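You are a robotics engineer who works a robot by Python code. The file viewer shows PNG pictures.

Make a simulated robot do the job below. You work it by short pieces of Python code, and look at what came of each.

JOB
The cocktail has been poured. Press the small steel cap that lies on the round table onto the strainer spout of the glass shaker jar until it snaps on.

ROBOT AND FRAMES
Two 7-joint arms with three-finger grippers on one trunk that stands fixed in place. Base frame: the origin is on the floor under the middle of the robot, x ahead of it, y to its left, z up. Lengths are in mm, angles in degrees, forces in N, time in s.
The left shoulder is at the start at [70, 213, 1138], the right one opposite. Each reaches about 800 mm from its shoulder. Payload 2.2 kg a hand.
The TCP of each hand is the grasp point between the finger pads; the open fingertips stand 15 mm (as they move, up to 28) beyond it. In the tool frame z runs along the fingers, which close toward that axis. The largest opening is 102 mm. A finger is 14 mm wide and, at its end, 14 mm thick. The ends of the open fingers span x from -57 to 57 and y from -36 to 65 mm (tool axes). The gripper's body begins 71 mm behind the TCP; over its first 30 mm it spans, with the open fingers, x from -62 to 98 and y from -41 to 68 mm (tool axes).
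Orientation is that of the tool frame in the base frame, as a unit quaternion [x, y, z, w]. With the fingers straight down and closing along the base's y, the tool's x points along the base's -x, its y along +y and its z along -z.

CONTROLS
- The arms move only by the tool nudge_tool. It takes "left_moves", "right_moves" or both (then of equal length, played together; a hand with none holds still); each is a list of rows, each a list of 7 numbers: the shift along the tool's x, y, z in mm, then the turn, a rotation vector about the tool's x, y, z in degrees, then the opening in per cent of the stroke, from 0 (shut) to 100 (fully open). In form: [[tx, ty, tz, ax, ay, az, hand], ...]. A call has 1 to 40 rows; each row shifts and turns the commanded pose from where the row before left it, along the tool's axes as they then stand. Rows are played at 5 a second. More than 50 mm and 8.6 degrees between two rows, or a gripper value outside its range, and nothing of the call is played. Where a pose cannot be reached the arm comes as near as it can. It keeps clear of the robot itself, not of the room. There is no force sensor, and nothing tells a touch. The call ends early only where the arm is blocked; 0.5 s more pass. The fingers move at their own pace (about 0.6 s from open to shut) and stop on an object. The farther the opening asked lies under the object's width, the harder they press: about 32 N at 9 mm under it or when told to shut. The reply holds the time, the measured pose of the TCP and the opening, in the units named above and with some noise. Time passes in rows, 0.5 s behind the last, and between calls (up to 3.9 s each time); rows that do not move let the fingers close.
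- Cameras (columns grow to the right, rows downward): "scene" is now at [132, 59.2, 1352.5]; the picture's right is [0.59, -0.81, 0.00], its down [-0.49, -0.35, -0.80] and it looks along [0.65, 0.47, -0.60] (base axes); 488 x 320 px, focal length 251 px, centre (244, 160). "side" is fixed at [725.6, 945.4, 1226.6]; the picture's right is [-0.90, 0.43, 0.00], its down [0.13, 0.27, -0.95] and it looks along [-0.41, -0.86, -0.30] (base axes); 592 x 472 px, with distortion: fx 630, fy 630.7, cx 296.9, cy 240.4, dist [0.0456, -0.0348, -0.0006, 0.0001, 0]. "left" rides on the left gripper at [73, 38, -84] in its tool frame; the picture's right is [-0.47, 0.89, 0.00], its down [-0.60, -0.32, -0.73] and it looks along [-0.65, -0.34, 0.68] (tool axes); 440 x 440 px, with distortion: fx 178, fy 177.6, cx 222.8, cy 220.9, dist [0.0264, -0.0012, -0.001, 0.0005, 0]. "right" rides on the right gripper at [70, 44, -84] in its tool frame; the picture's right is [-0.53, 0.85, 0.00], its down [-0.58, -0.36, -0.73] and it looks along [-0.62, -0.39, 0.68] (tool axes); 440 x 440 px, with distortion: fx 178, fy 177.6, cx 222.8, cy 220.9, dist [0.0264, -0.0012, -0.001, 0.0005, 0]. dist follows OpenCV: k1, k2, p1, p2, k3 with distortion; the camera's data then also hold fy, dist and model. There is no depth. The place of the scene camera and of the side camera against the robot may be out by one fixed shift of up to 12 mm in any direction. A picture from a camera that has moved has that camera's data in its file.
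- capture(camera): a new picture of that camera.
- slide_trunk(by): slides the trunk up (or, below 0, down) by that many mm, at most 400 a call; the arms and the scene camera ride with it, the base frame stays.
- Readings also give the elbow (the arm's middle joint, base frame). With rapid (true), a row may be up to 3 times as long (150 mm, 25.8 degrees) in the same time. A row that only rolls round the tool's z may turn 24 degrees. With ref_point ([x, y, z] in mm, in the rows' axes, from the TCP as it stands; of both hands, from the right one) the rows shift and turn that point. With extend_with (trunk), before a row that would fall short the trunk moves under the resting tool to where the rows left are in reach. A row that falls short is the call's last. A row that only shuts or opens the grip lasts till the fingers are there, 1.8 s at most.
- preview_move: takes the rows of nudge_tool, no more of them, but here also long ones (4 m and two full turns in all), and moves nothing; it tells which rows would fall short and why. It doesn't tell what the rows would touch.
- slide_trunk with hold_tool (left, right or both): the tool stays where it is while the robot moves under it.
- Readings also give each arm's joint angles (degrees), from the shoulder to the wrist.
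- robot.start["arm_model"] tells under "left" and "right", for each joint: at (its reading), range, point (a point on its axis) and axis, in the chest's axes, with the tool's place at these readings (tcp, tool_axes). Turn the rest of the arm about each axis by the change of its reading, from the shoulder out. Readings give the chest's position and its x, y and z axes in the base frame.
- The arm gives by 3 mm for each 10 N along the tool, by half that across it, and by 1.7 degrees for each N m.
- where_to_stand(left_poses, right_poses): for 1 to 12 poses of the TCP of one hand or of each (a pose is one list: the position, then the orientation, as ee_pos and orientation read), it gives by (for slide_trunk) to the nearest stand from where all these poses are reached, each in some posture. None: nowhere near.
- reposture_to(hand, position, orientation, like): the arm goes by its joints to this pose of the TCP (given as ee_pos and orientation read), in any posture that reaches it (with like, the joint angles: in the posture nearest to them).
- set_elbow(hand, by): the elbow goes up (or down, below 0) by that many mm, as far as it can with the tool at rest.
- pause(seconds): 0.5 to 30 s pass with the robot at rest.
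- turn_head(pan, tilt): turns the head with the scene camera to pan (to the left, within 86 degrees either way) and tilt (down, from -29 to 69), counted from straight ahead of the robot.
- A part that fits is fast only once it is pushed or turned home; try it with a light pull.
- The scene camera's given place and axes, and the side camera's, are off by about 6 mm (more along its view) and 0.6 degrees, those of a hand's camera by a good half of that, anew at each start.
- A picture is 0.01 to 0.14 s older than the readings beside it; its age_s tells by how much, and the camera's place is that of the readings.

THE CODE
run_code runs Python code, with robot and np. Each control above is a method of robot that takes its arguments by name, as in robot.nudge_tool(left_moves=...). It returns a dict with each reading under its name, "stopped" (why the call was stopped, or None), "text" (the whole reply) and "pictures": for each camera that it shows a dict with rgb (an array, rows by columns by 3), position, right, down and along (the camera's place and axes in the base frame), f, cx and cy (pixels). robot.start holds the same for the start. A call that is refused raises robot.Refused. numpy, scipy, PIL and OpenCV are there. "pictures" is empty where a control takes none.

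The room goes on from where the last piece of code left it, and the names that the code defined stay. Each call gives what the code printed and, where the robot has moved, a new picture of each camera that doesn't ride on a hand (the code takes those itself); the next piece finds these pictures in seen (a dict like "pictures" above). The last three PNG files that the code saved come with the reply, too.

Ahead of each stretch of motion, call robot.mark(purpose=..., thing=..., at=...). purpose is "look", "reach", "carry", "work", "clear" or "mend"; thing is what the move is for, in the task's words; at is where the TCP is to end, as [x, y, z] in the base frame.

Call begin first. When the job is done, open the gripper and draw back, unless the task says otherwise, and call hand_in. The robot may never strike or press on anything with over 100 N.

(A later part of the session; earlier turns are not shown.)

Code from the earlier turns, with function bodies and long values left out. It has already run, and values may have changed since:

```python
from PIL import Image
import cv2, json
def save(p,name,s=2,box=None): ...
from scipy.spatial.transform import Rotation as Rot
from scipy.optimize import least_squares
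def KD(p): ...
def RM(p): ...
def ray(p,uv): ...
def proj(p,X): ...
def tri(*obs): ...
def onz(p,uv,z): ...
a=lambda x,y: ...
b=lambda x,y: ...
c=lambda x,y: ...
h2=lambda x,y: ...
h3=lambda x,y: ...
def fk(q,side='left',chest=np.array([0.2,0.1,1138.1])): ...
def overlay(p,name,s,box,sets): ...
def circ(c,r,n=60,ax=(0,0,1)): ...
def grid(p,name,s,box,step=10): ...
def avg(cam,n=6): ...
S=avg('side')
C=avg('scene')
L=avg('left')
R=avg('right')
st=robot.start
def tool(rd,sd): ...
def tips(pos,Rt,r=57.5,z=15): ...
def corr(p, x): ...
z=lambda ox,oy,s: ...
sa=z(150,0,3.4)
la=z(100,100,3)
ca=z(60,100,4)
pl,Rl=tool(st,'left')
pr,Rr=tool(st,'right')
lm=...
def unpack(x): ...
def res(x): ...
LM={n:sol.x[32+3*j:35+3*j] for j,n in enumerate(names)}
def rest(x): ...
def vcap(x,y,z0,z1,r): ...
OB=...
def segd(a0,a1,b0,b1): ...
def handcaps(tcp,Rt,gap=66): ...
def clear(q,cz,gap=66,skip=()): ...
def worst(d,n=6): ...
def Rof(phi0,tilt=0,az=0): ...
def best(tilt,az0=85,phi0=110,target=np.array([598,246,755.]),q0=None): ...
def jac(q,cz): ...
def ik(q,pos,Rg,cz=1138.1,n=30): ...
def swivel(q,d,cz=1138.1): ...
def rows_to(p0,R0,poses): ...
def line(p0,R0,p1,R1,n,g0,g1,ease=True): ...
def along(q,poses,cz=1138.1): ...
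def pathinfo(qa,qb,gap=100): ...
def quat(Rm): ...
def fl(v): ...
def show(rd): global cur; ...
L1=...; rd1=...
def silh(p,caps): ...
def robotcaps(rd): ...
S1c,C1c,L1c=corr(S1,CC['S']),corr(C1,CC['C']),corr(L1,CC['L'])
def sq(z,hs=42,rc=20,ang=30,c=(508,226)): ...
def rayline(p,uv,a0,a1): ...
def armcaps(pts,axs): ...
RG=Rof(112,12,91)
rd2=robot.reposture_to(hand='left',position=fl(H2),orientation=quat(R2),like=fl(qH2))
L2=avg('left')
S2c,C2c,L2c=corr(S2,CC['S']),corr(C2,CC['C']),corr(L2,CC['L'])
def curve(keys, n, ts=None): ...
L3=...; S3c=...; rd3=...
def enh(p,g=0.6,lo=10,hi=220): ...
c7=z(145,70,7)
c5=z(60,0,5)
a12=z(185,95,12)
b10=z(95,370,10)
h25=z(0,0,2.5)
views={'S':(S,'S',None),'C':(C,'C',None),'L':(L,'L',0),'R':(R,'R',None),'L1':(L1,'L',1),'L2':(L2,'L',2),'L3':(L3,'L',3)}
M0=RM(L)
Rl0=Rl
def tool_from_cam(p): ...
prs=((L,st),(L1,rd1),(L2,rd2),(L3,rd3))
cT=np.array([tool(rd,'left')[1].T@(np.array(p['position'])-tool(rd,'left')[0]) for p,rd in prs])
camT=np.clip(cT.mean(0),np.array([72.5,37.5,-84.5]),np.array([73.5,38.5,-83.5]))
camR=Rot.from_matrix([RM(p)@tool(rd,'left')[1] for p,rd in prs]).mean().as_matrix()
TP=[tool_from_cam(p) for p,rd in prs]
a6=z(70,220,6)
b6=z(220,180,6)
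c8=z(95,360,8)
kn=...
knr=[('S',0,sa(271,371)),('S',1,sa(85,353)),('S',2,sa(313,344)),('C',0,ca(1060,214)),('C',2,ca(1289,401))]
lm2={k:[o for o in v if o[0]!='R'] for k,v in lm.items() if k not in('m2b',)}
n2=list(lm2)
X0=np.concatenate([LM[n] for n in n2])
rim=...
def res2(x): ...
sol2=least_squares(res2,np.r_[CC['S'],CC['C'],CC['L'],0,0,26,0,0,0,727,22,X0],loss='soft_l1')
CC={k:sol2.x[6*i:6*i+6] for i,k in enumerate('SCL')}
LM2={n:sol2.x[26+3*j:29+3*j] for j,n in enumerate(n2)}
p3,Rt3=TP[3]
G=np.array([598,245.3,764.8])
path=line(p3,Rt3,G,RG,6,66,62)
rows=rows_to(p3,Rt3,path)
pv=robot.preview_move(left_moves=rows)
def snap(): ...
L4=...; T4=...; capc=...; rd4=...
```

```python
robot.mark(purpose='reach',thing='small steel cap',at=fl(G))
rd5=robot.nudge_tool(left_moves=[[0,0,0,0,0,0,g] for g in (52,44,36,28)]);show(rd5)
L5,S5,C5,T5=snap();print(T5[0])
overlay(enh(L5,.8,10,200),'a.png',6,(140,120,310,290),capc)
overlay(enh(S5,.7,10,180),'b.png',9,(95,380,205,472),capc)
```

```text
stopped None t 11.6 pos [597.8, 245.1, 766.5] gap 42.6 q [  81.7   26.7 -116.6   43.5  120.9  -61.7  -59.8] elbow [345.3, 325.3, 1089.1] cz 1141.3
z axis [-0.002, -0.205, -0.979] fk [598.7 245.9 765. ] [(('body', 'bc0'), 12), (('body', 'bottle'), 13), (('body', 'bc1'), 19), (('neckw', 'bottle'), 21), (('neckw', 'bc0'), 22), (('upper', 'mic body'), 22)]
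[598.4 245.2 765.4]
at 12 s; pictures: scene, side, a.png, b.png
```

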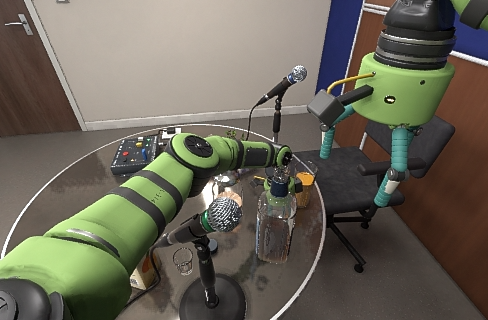

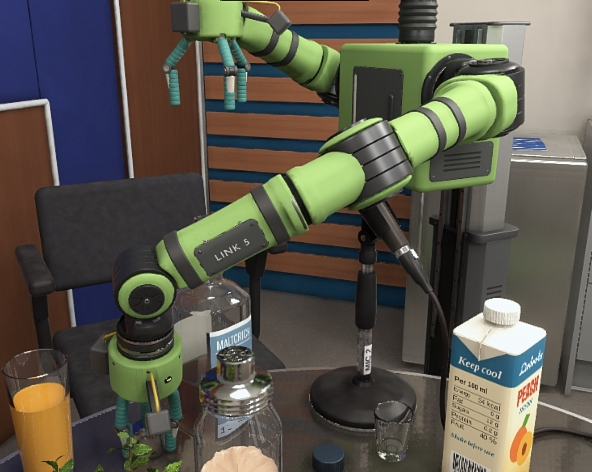

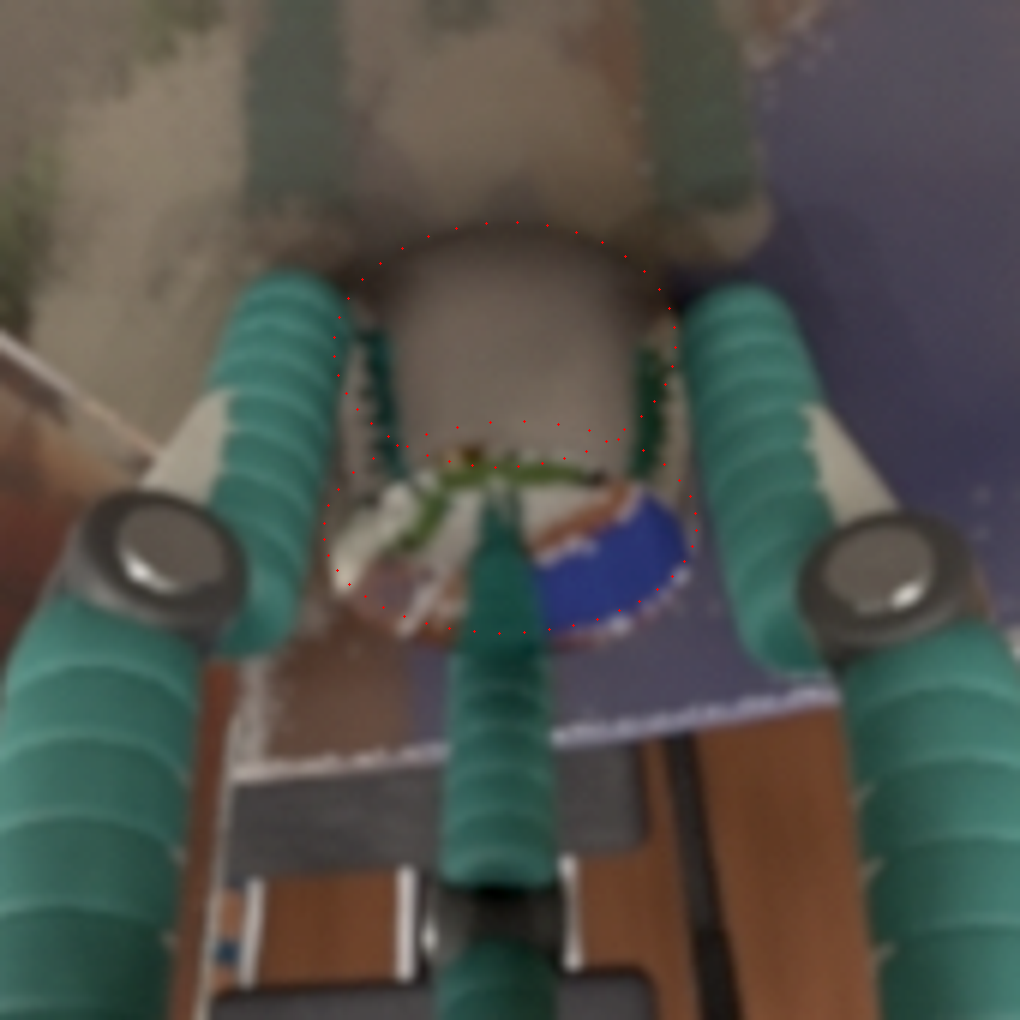

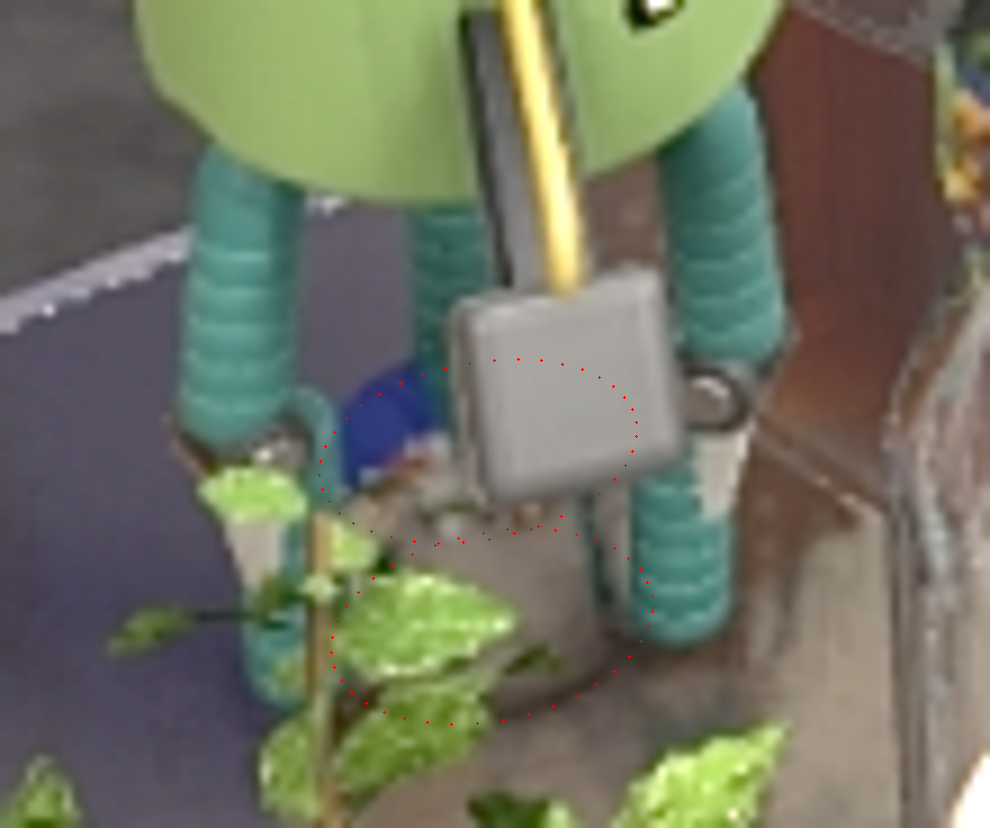

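```python
p5,Rt5=T5;q5=np.array(rd5['left_joint angles'])
capT=Rt5.T@(np.array([598,241,728.5])-p5);axT=Rt5.T@np.array([0,0,1.]);print(capT,axT)
SP=np.array([537.7,405.0,926.3])
V=SP+[0,0,16]-Rt5@capT
path=curve([(p5,Rt5,28),(np.array([600,264,850.]),Rt5,28),(np.array([594,302,955.]),Rt5,28),(np.array([565,365,996.]),Rt5,28),(V,Rt5,28)],16)
qs=along(q5,path,1141)
mn=99
for q,pp in zip(qs,path):
    cb=pp[0]+pp[1]@capT
    cc_=min(segd(cb+[0,0,10],cb+[0,0,20],w[0],w[1])-24-w[2] for w in OB.values())
    w_=worst(clear(q,1141,43),2);mn=min(mn,w_[0][1]);print(pp[0],w_,round(cc_),(cb-SP))
rows=rows_to(p5,Rt5,path);pv=robot.preview_move(left_moves=rows);print(pv['text'],mn)
if 'every row' in pv['text'] and mn>10:
    robot.mark(purpose='carry',thing='small steel cap',at=fl(V))
    rd6=robot.nudge_tool(left_moves=rows);show(rd6)
    L6,S6,C6,T6=snap();print(T6[0])
    def capmodel(T,capT,axT):
        c_=T[0]+T[1]@capT;a_=T[1]@axT
        return [(circ(c_,22,50,ax=a_),(255,0,0)),(circ(c_+28.5*a_,21.5,50,ax=a_),(255,0,0))]
    spm=[(circ(SP,18.5,50),(255,255,0))]
    overlay(enh(L6,.8,10,200),'a.png',6,(140,80,310,260),capmodel(T6,capT,axT)+spm)
    overlay(enh(S6,.8,10,220),'b.png',9,(175,280,295,420),capmodel(T6,capT,axT)+spm)
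    overlay(enh(C6,.8,10,220),'c.png',14,(190,120,260,190),capmodel(T6,capT,axT)+spm)
```

```text
[ 3.4  1.  37. ] [-0.2 -0.1 -1. ]
[598.6 247.4 775.4] [(('body', 'bottle'), 13), (('body', 'bc0'), 14)] 20 [  60.5 -161.7 -187.8]
[598.8 250.5 789. ] [(('body', 'bottle'), 15), (('body', 'bc0'), 16)] 22 [  60.7 -158.7 -174.2]
[599.1 254.4 806.1] [(('body', 'bottle'), 17), (('body', 'bc0'), 18)] 24 [  61.  -154.8 -157.1]
[599.5 258.9 826.4] [(('body', 'bottle'), 20), (('body', 'bc0'), 24)] 26 [  61.4 -150.3 -136.8]
[600.  263.9 849.5] [(('k1', 'bc0'), 27), (('body', 'bottle'), 29)] 29 [  61.9 -145.3 -113.7]
[600.5 269.4 874.8] [(('k1', 'bc0'), 30), (('f1', 'bc0'), 33)] 33 [  62.4 -139.8  -88.4]
[600.5 276.4 901.2] [(('f1', 'bc0'), 35), (('f1', 'bottle'), 39)] 36 [  62.4 -132.8  -62. ]
[598.9 286.  927.3] [(('f1', 'bc0'), 41), (('f1', 'bottle'), 41)] 39 [  60.8 -123.2  -35.9]
[594.8 299.7 951.7] [(('f1', 'bottle'), 49), (('f1', 'bc0'), 55)] 47 [  56.7 -109.5  -11.5]
[587.8 317.8 972.9] [(('f2', 'spout'), 59), (('f1', 'bottle'), 62)] 60 [ 49.7 -91.4   9.7]
[578.7 338.2 988.1] [(('f2', 'spout'), 49), (('f2', 'lid'), 62)] 51 [ 40.6 -71.   24.9]
[568.8 358.  995.4] [(('f2', 'spout'), 41), (('f2', 'lid'), 59)] 37 [ 30.7 -51.2  32.2]
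[559.1 375.4 994.8] [(('f2', 'spout'), 32), (('f0', 'spout'), 51)] 24 [ 21.  -33.8  31.6]
[550.4 389.7 989.7] [(('f2', 'spout'), 26), (('f0', 'spout'), 39)] 10 [ 12.3 -19.5  26.5]
[543.3 401.  983.9] [(('f2', 'spout'), 22), (('f0', 'spout'), 29)] 0 [ 5.2 -8.2 20.7]
[538.1 409.2 979.2] [(('f2', 'spout'), 22), (('f0', 'spout'), 23)] -6 [ 0. -0. 16.]
every row is in reach 13
stopped None t 15.4 pos [538.3, 407.8, 979.6] gap 42.6 q [ 109.4   54.9 -116.1   62.1  116.4  -85.8  -64.8] elbow [259.1, 446.8, 1196.2] cz 1144.8
z axis [-0.0, -0.206, -0.978] fk [538.1 408.4 978.6] [(('f2', 'spout'), 21), (('f0', 'spout'), 22), (('f1', 'spout'), 31), (('f2', 'lid'), 40), (('f0', 'lid'), 41), (('f1', 'lid'), 50)]
[536.7 408.7 978.1]
at 15 s; pictures: scene, side, a.png, b.png, c.png
```

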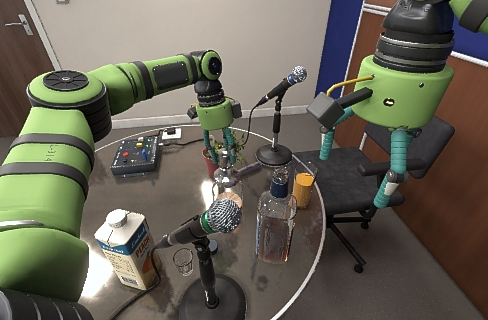

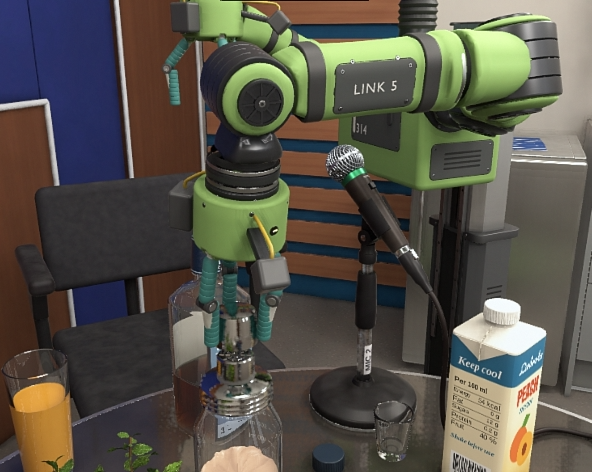

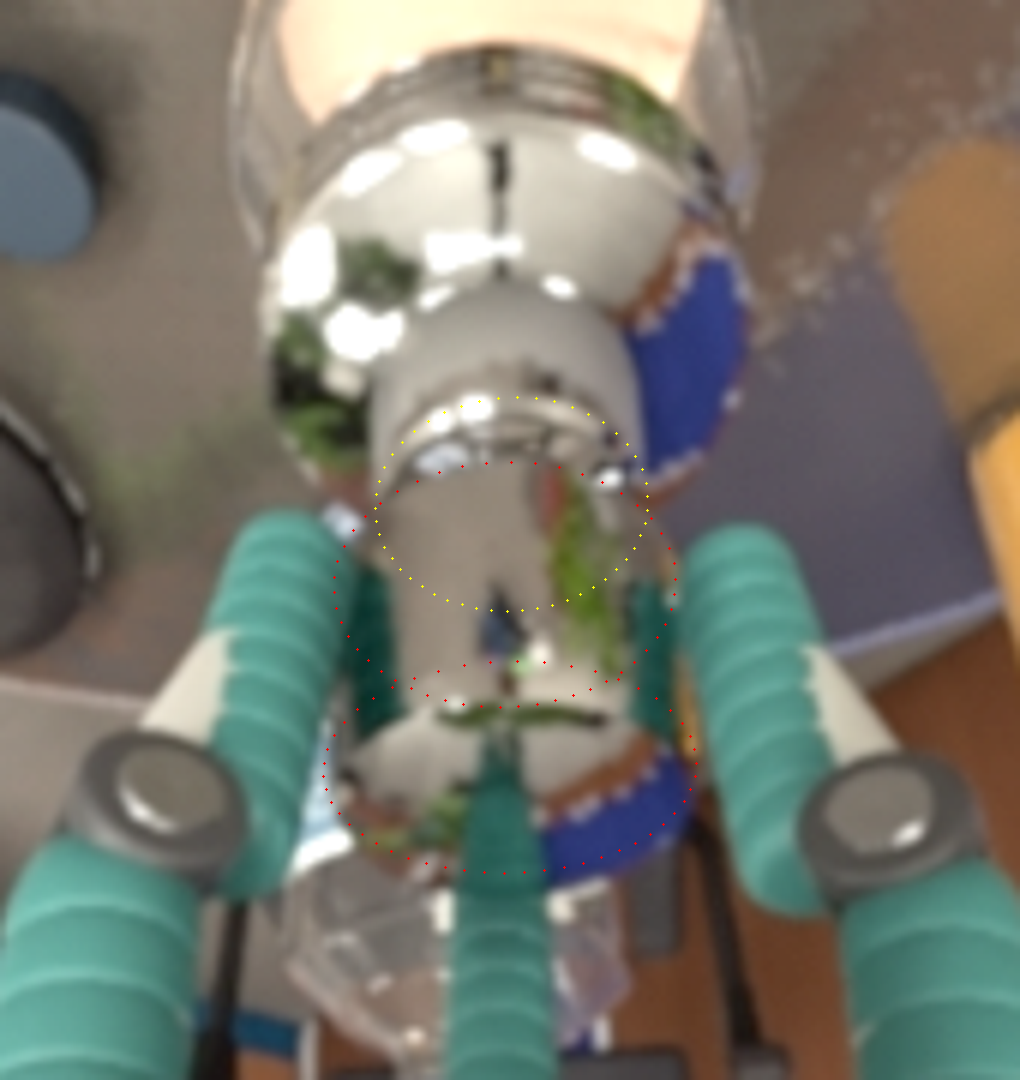

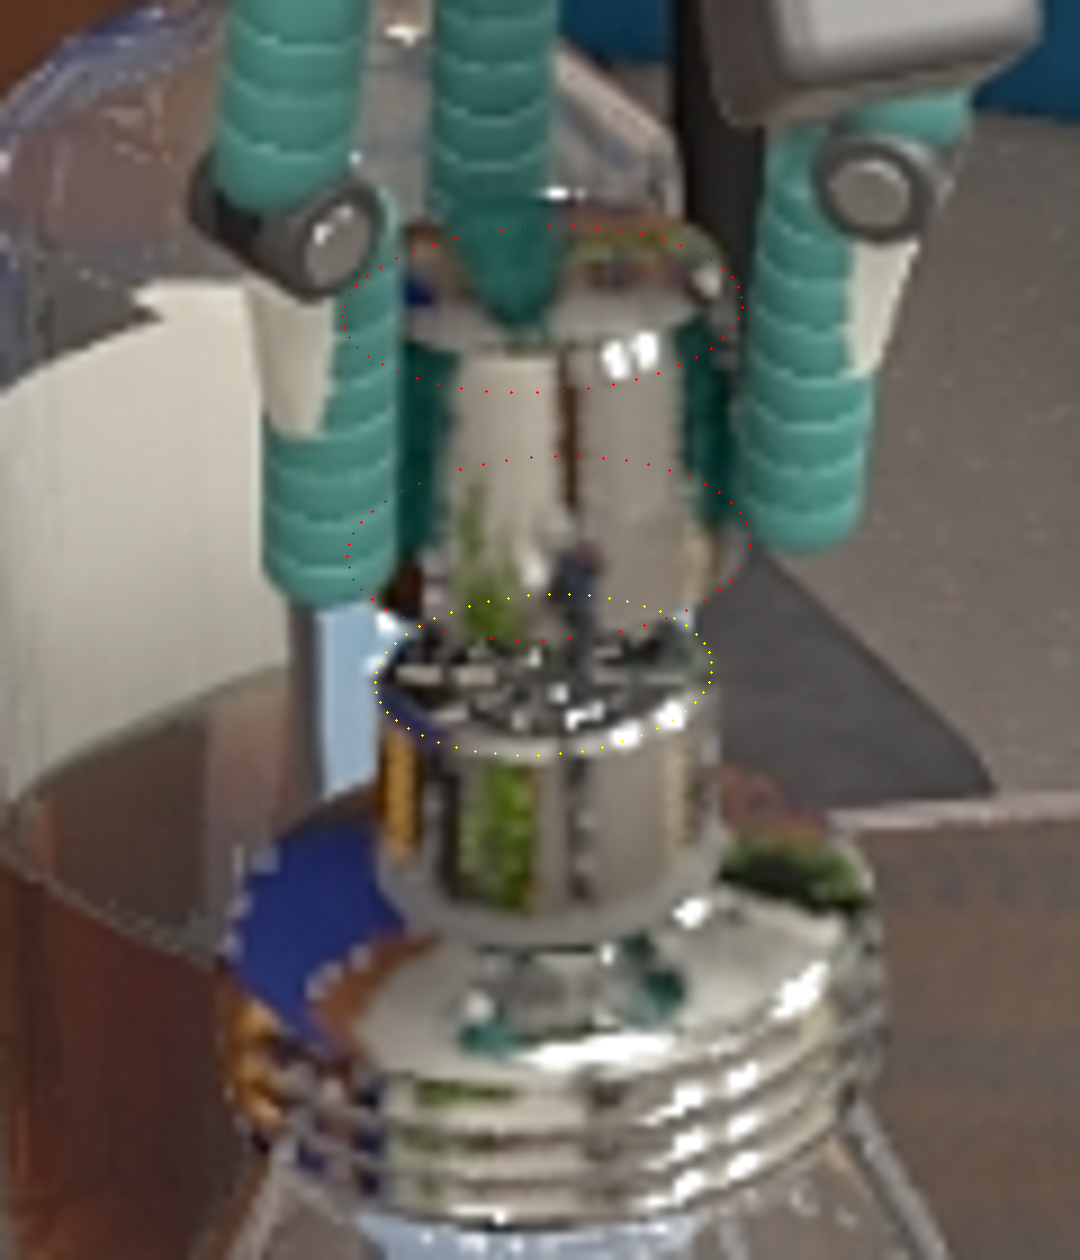

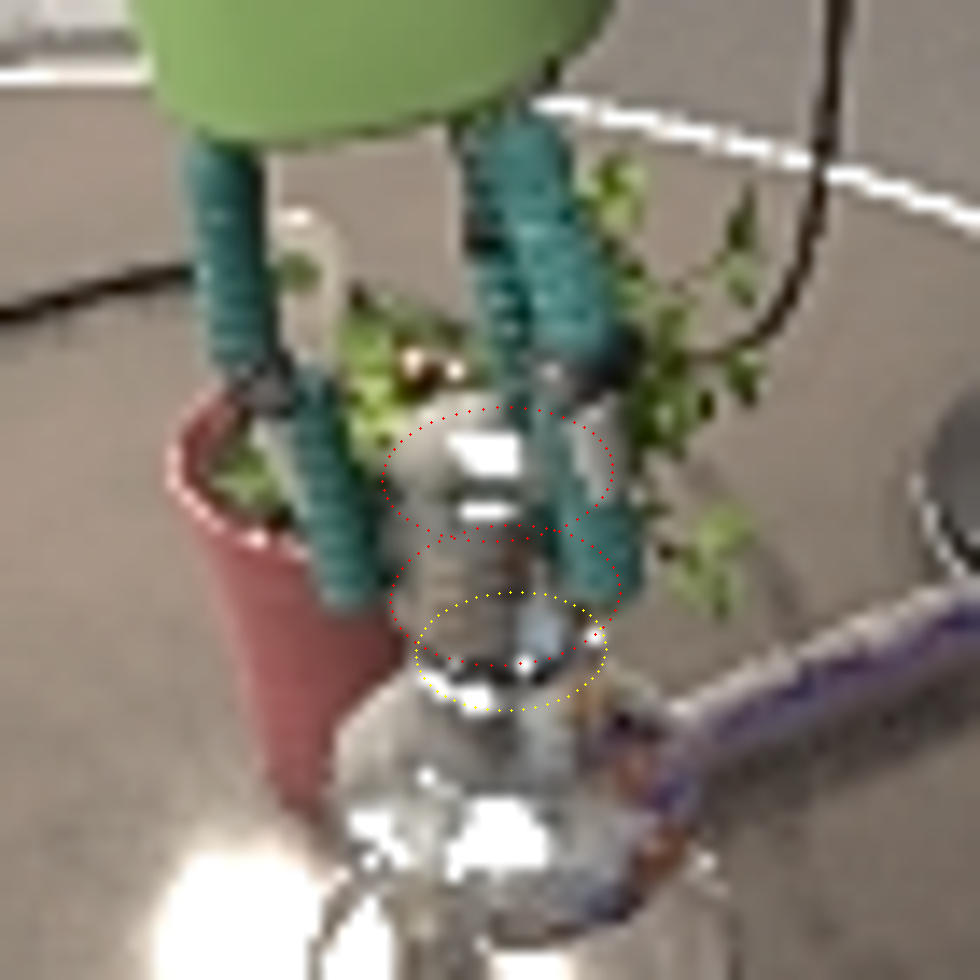

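```python
def fingers(T,gap,ztip=27.3):
    out=[]
    for t in tips(*T,gap/2+8.0,ztip):
        out+=[circ(t-T[1][:,2]*s_,7,20,ax=T[1][:,2]) for s_ in (0,30)]
    return np.vstack(out)
jar=lambda c_:np.vstack([circ(c_,18.3,50),circ(c_-[0,0,20],19,50),circ(c_-[0,0,36],35.5,80),circ(c_-[0,0,52],35.5,80)])
L6,S6,C6=[corr(avg(cn,10),CC[k]) for cn,k in (('left','L'),('side','S'),('scene','C'))]
overlay(enh(C6,.9,10,240),'c.png',16,(195,130,260,200),[(fingers(T6,42.6),(255,0,0)),(jar(SP),(255,255,0))])
overlay(enh(L6,.9,10,240),'a.png',9,(165,80,290,200),[(fingers(T6,42.6),(255,0,0)),(jar(SP),(255,255,0))]+capmodel(T6,capT,axT)[:1])
overlay(enh(S6,.9,10,240),'b.png',11,(190,310,285,420),[(fingers(T6,42.6),(255,0,0)),(jar(SP),(255,255,0))]+capmodel(T6,capT,axT)[:1])
```

```text
at 15 s; pictures: c.png, a.png, b.png
```

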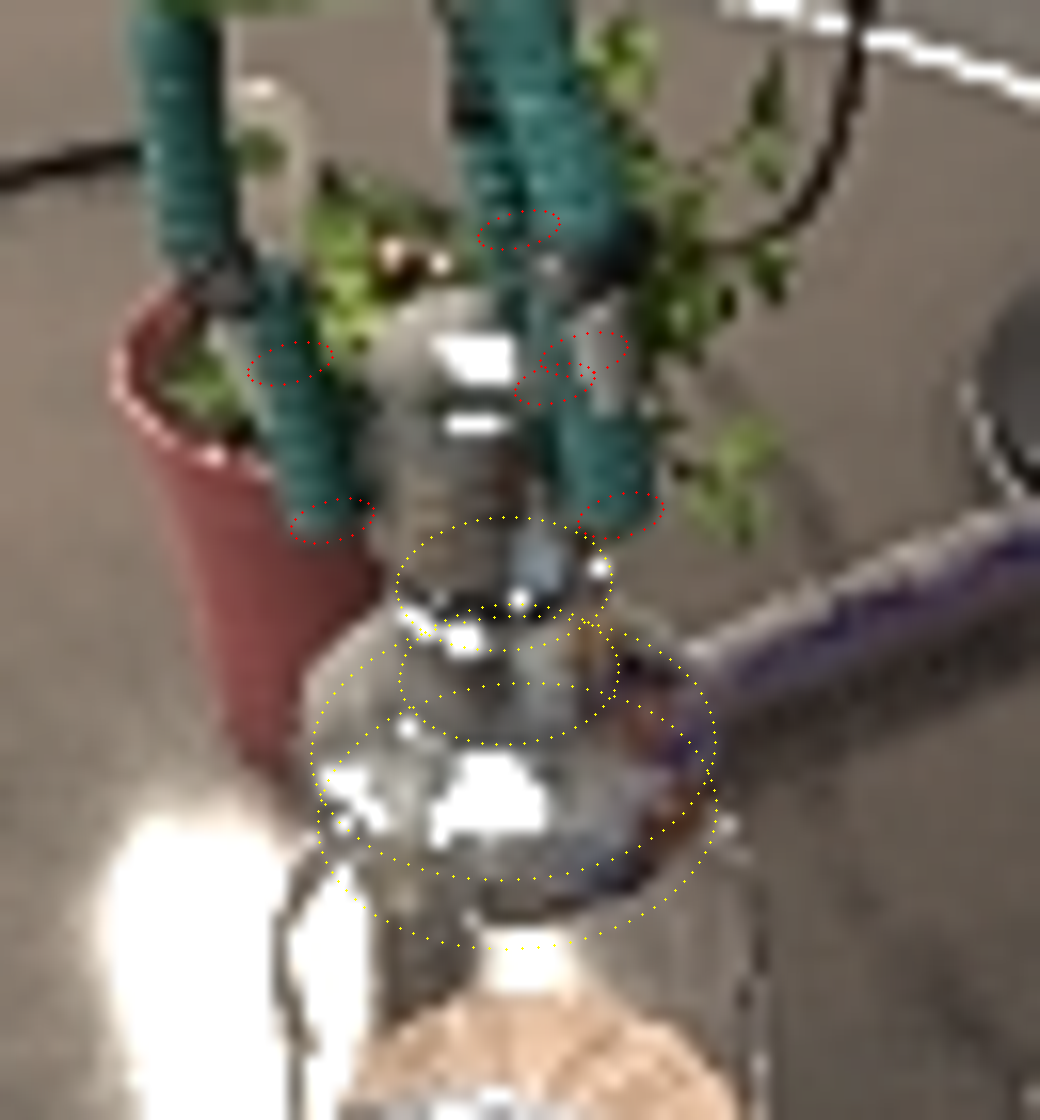

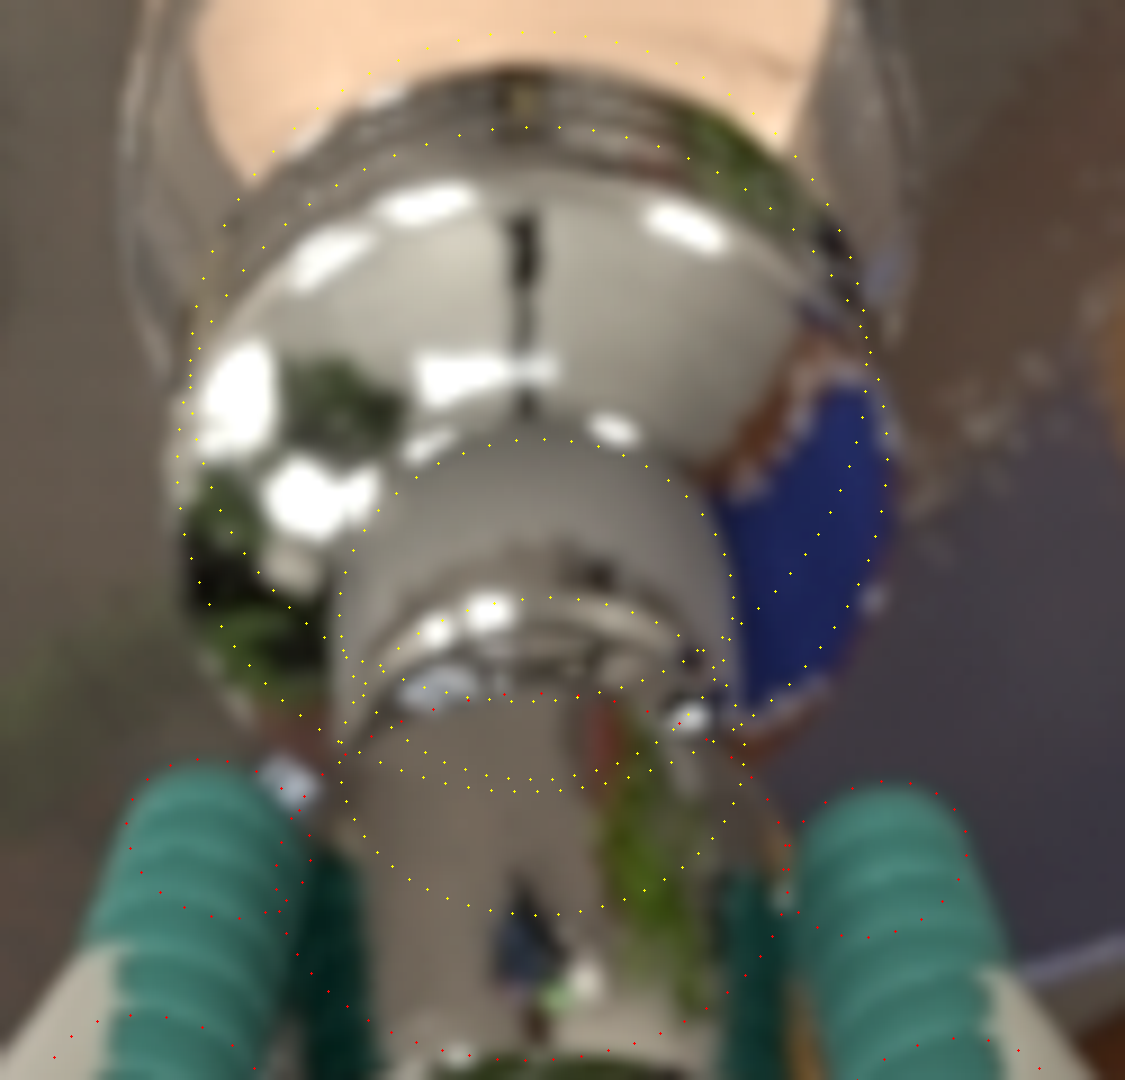

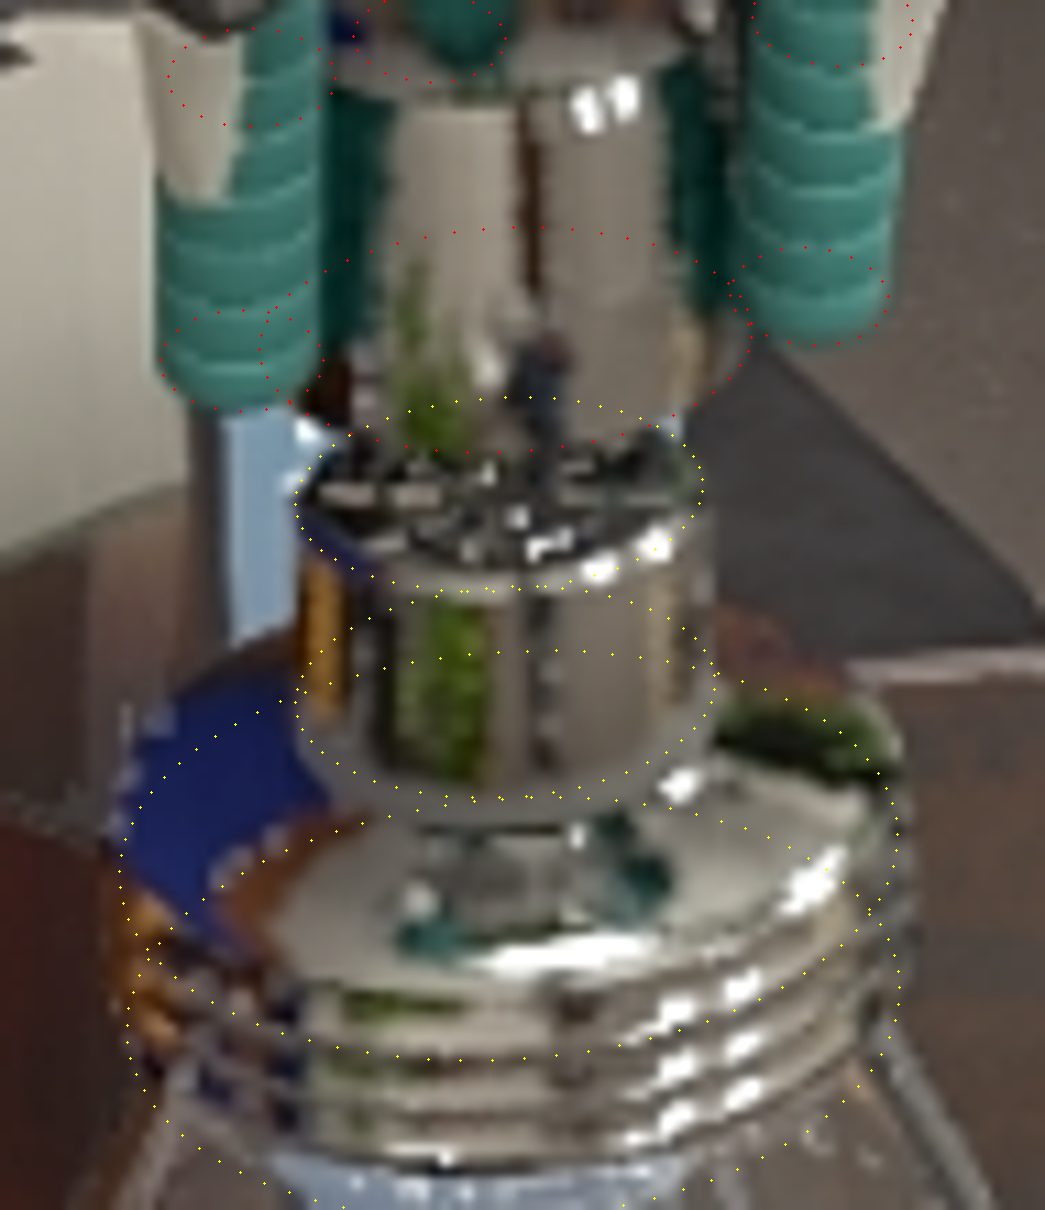

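```python
p6,Rt6=T6;print('cap rim',p6+Rt6@capT,'axis',(Rt6@axT).round(3).tolist())
SPt=np.array([537.4,405.0,0])
def tcp_for(zr,Rt_=Rt5): return SPt+[0,0,zr]-Rt_@capT
path=[(tcp_for(zr),Rt5,28) for zr in (936,931,927,924,921,918)]
robot.mark(purpose='carry',thing='small steel cap',at=fl(path[-1][0]))
rd7=robot.nudge_tool(left_moves=rows_to(p6,Rt6,path));show(rd7)
L7,S7,C7,T7=snap();print(T7[0],'rim',T7[0]+T7[1]@capT)
jar=lambda c_:np.vstack([circ(c_-[0,0,22],19.5,50),circ(c_-[0,0,46.5],35.5,80)])
overlay(enh(L7,.9,10,240),'a.png',6,(140,80,310,260),[(jar(SP),(255,255,0))]+capmodel(T7,capT,axT))
overlay(enh(S7,.9,10,240),'b.png',9,(180,300,295,430),[(jar(SP),(255,255,0))]+capmodel(T7,capT,axT))
```

```text
cap rim [536.4 404.4 941.2] axis [-0.003, 0.003, 1.0]
stopped None t 16.9 pos [537.9, 408.9, 965.6] gap 42.6 q [ 107.8   54.7 -115.4   61.7  115.7  -84.7  -65. ] elbow [260.6, 443.9, 1187.1] cz 1138.2
z axis [0.007, -0.199, -0.98] fk [538.1 407.4 962.5] [(('f2', 'spout'), 7), (('f0', 'spout'), 11), (('f1', 'spout'), 17), (('f2', 'lid'), 24), (('f0', 'lid'), 27), (('f1', 'lid'), 34)]
[537.3 409.4 964.7] rim [537.2 405.3 927.8]
at 17 s; pictures: scene, side, a.png, b.png
```

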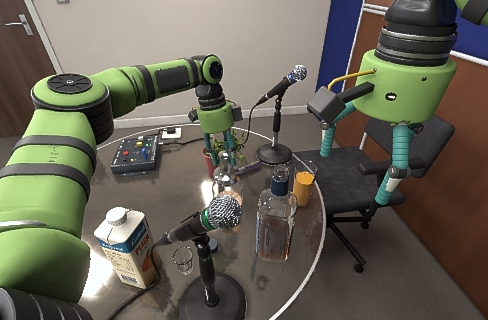

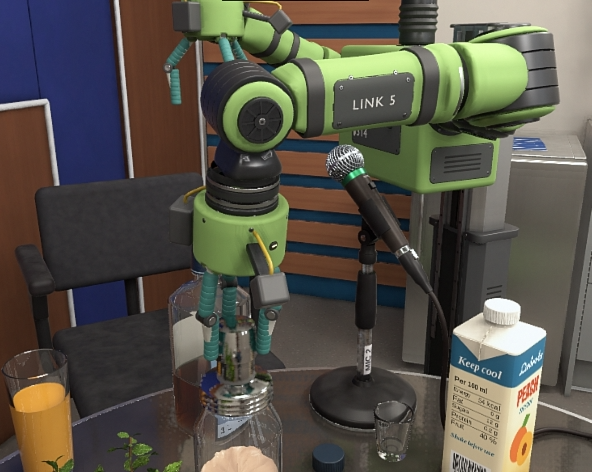

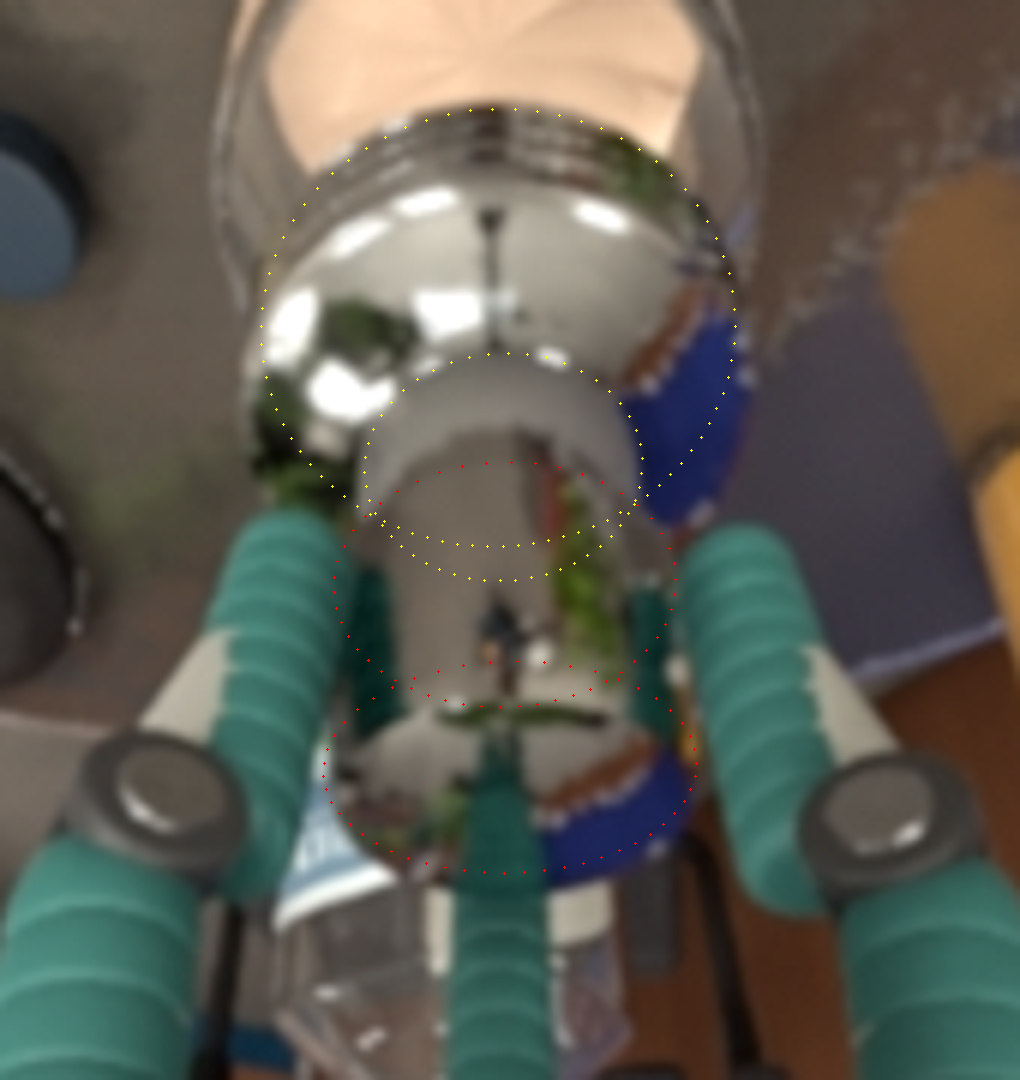

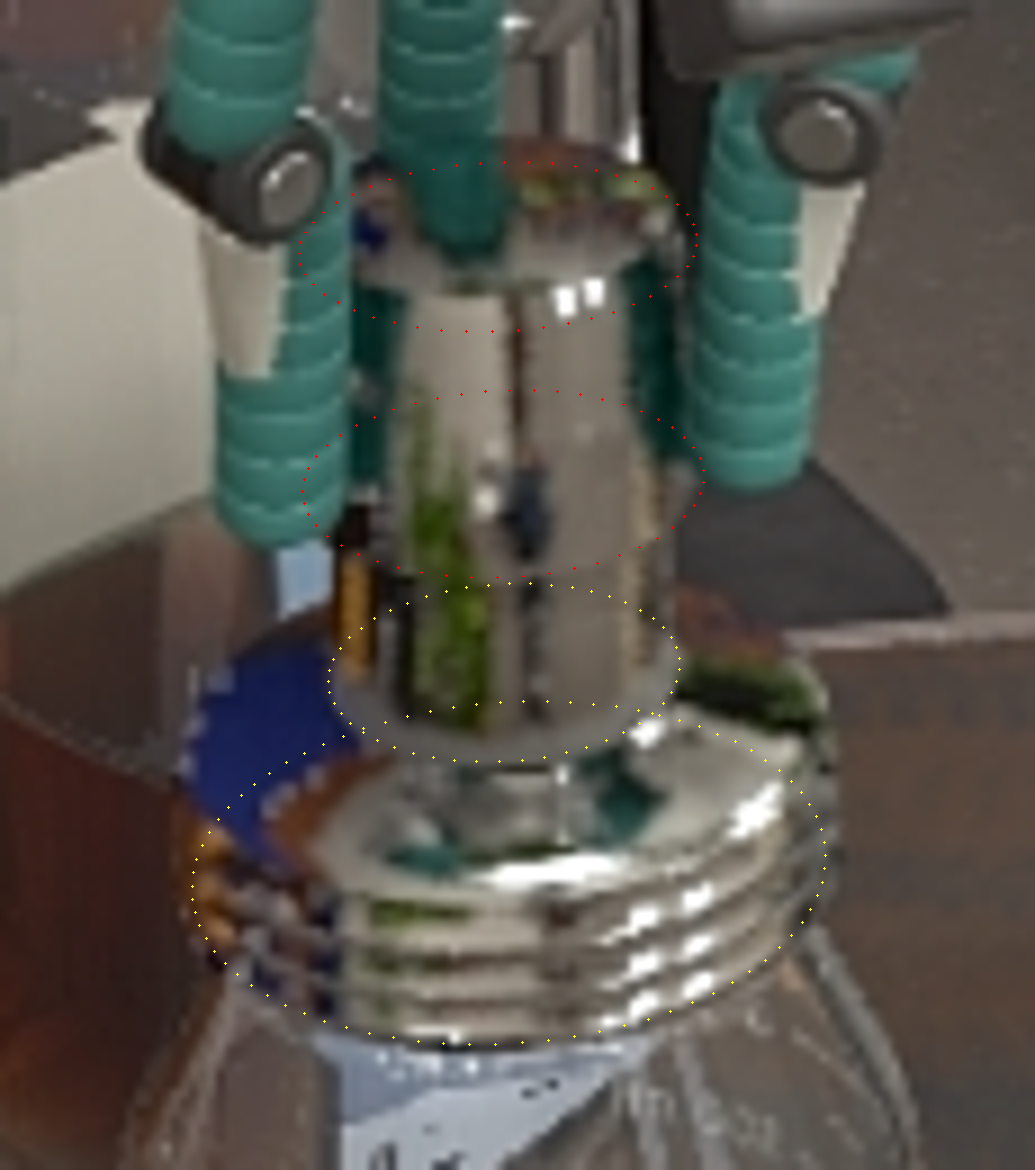

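```python
np.set_printoptions(precision=2)
for T in (T5,T6,T7): print(T[0],np.degrees(Rot.from_matrix(T[1]@Rt5.T).as_rotvec()))
for i,t in enumerate(tips(np.zeros(3),np.eye(3),29.3,27.3)):
    for s_ in (0,10,20):
        v=t-[0,0,s_]-capT;h_=v@axT;print(i,s_,round(h_,1),round(np.linalg.norm(v-h_*axT),2))
grid(enh(L6,1,20,200),'a.png',12,(180,130,270,235),5)
grid(enh(S6,1,10,220),'b.png',16,(205,298,270,368),5)
grid(enh(avg('side',10),1,10,220),'c.png',16,(205,312,270,388),5)
```

```text
[598.41 245.19 765.41] [0. 0. 0.]
[536.67 408.72 978.15] [-0.15 -0.19 -0.04]
[537.26 409.37 964.71] [ 0.24 -0.59 -0.08]
0 0 7.9 29.02
0 10 17.6 29.77
0 20 27.4 30.64
1 0 16.2 30.08
1 10 26.0 28.02
1 20 35.8 25.97
2 0 6.5 27.93
2 10 16.3 29.16
2 20 26.1 30.48
at 17 s; pictures: a.png, b.png, c.png
```

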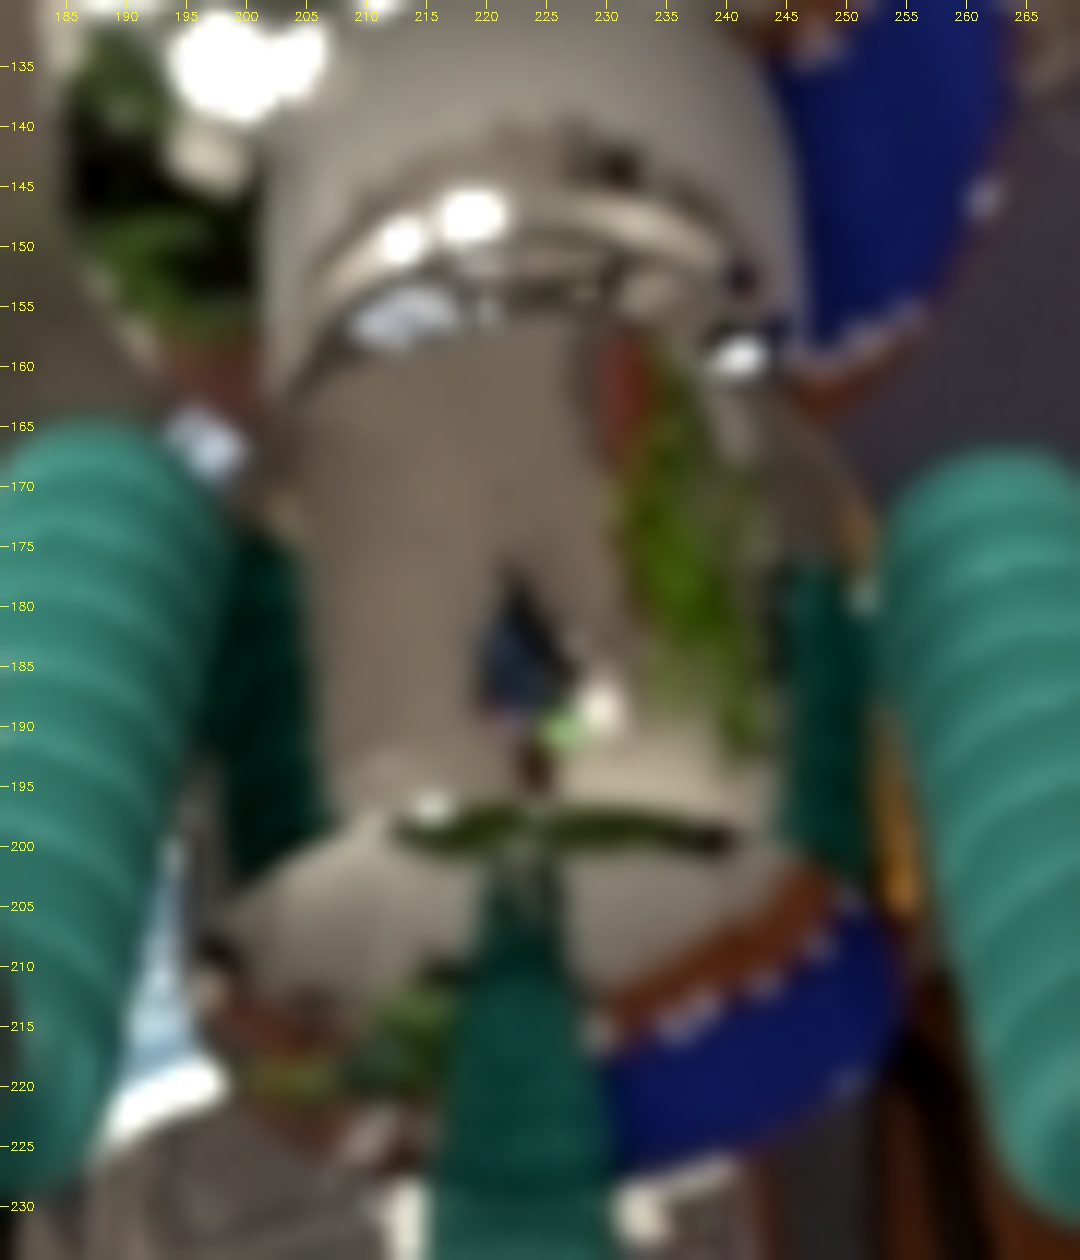

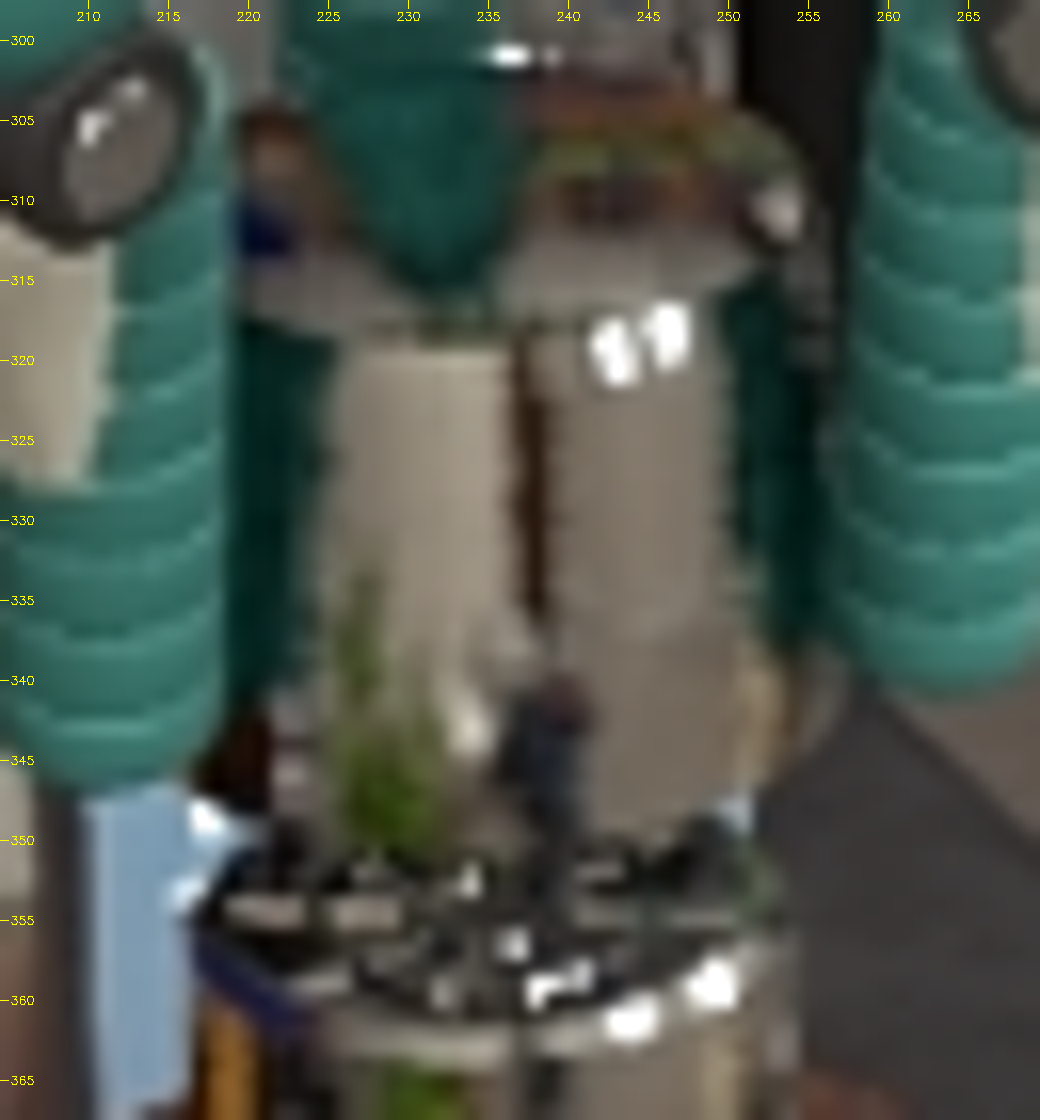

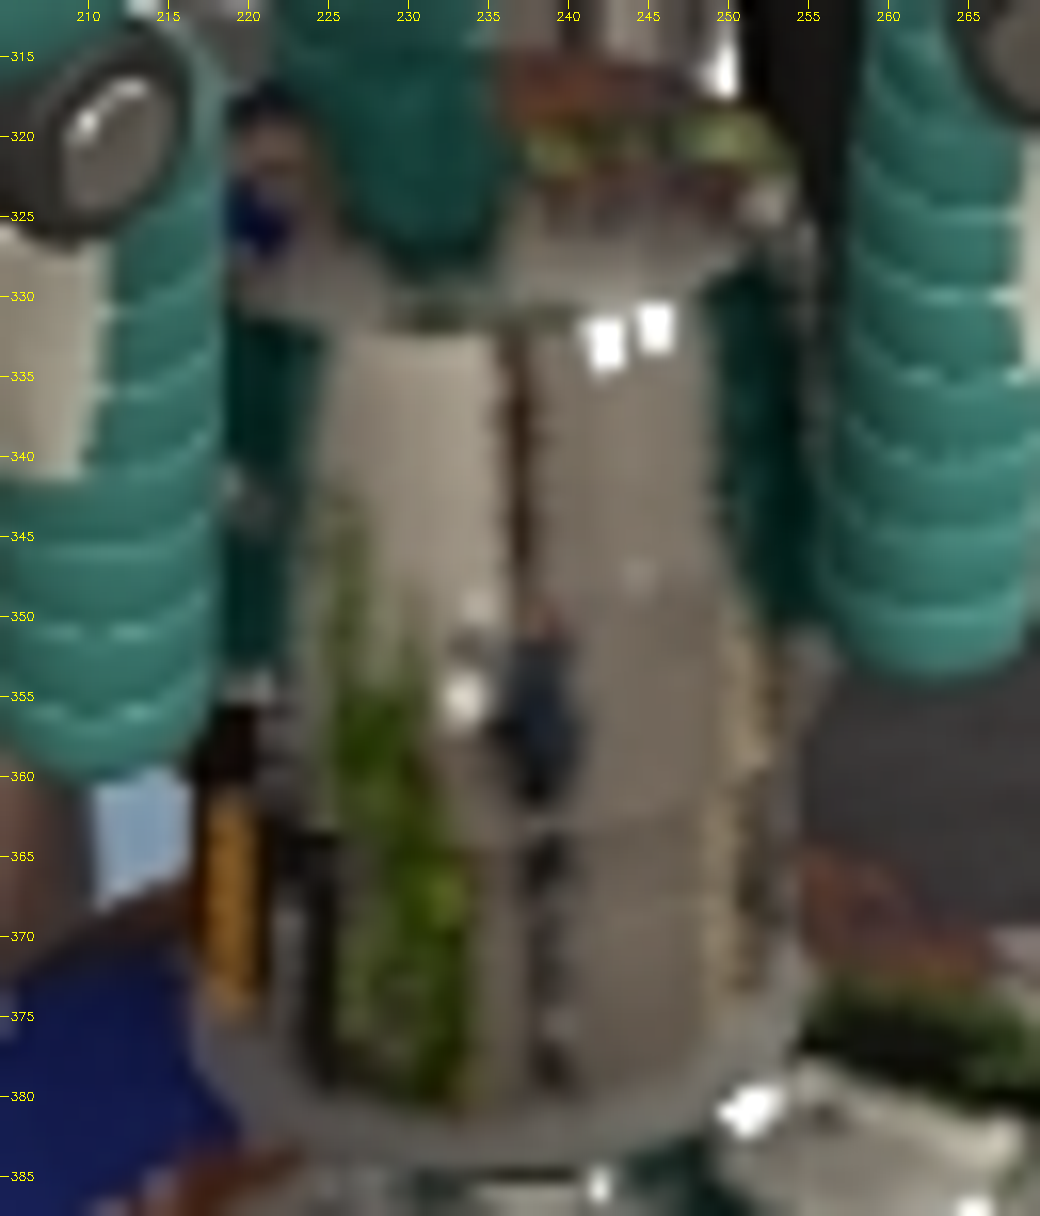

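```python
box=(185,145,265,240);s=8
ims=[]
for p,(g,lo,hi) in ((L4,(.8,20,130)),(L5,(.8,20,130)),(L6,(.9,20,180)),(L7,(.9,20,180))):
    im=np.array(Image.fromarray(enh(p,g,lo,hi)['rgb']).crop(box).resize((80*s,95*s),Image.BICUBIC))
    for y in range(150,240,10):
        Y=int((y+.5-box[1])*s)
        for X in range(0,640,40): cv2.line(im,(X,Y),(X+4,Y),(255,255,0),1)
        cv2.putText(im,str(y),(8,Y-2),0,.4,(255,255,0),1)
    ims.append(im)
Image.fromarray(np.vstack([np.hstack(ims[:2]),np.hstack(ims[2:])])).save('a.png')
for rd,T in ((rd4,T4),(rd5,T5),(rd6,T6),(rd7,T7)):
    f_=fk(np.array(rd['left_joint angles']),'left',np.array(rd['chest position']))
    print(T[0]-f_[2],np.degrees(Rot.from_matrix(T[1]@f_[3].T).as_rotvec()),rd['chest position'])
print(rd7['text'])
```

```text
[-0.28 -0.41  0.61] [-0.06  0.12 -0.  ] [-0.1, 0.7, 1141.3]
[-0.31 -0.67  0.43] [-0.06  0.12  0.01] [0.0, 0.7, 1141.3]
[-1.44  0.29 -0.5 ] [-0.13 -0.14 -0.03] [1.4, 0.2, 1144.8]
[-0.85  1.93  2.16] [-0.07 -0.3  -0.12] [-1.5, -1.5, 1138.2]
t: 16.9
left_ee_pos: [537.9, 408.9, 965.6]
left_orientation: [0.559, 0.823, -0.081, 0.059]
left_finger_gap: 42.6
left_joint angles: [107.8, 54.7, -115.4, 61.7, 115.7, -84.7, -65.0]
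left_elbow: [260.6, 443.9, 1187.1]
right_ee_pos: [434.6, 69.8, 1150.8]
right_orientation: [0.0, 1.0, 0.001, 0.001]
right_finger_gap: 99.6
right_joint angles: [113.7, -2.1, -77.7, 67.2, -71.5, 108.8, -105.1]
right_elbow: [342.9, -175.1, 1265.1]
left joints allow a turn about the tool's z of: [110.0, -240.0]
trunk travel left (down, up): [-675.0, 265.0]
chest position: [-1.5, -1.5, 1138.2]
chest axes: [[1.0, 0.0, 0.002], [0.0, 1.0, 0.0011], [-0.002, -0.0011, 1.0]]
head pan, tilt: [35.8, 37.0]
at 17 s; pictures: a.png
```

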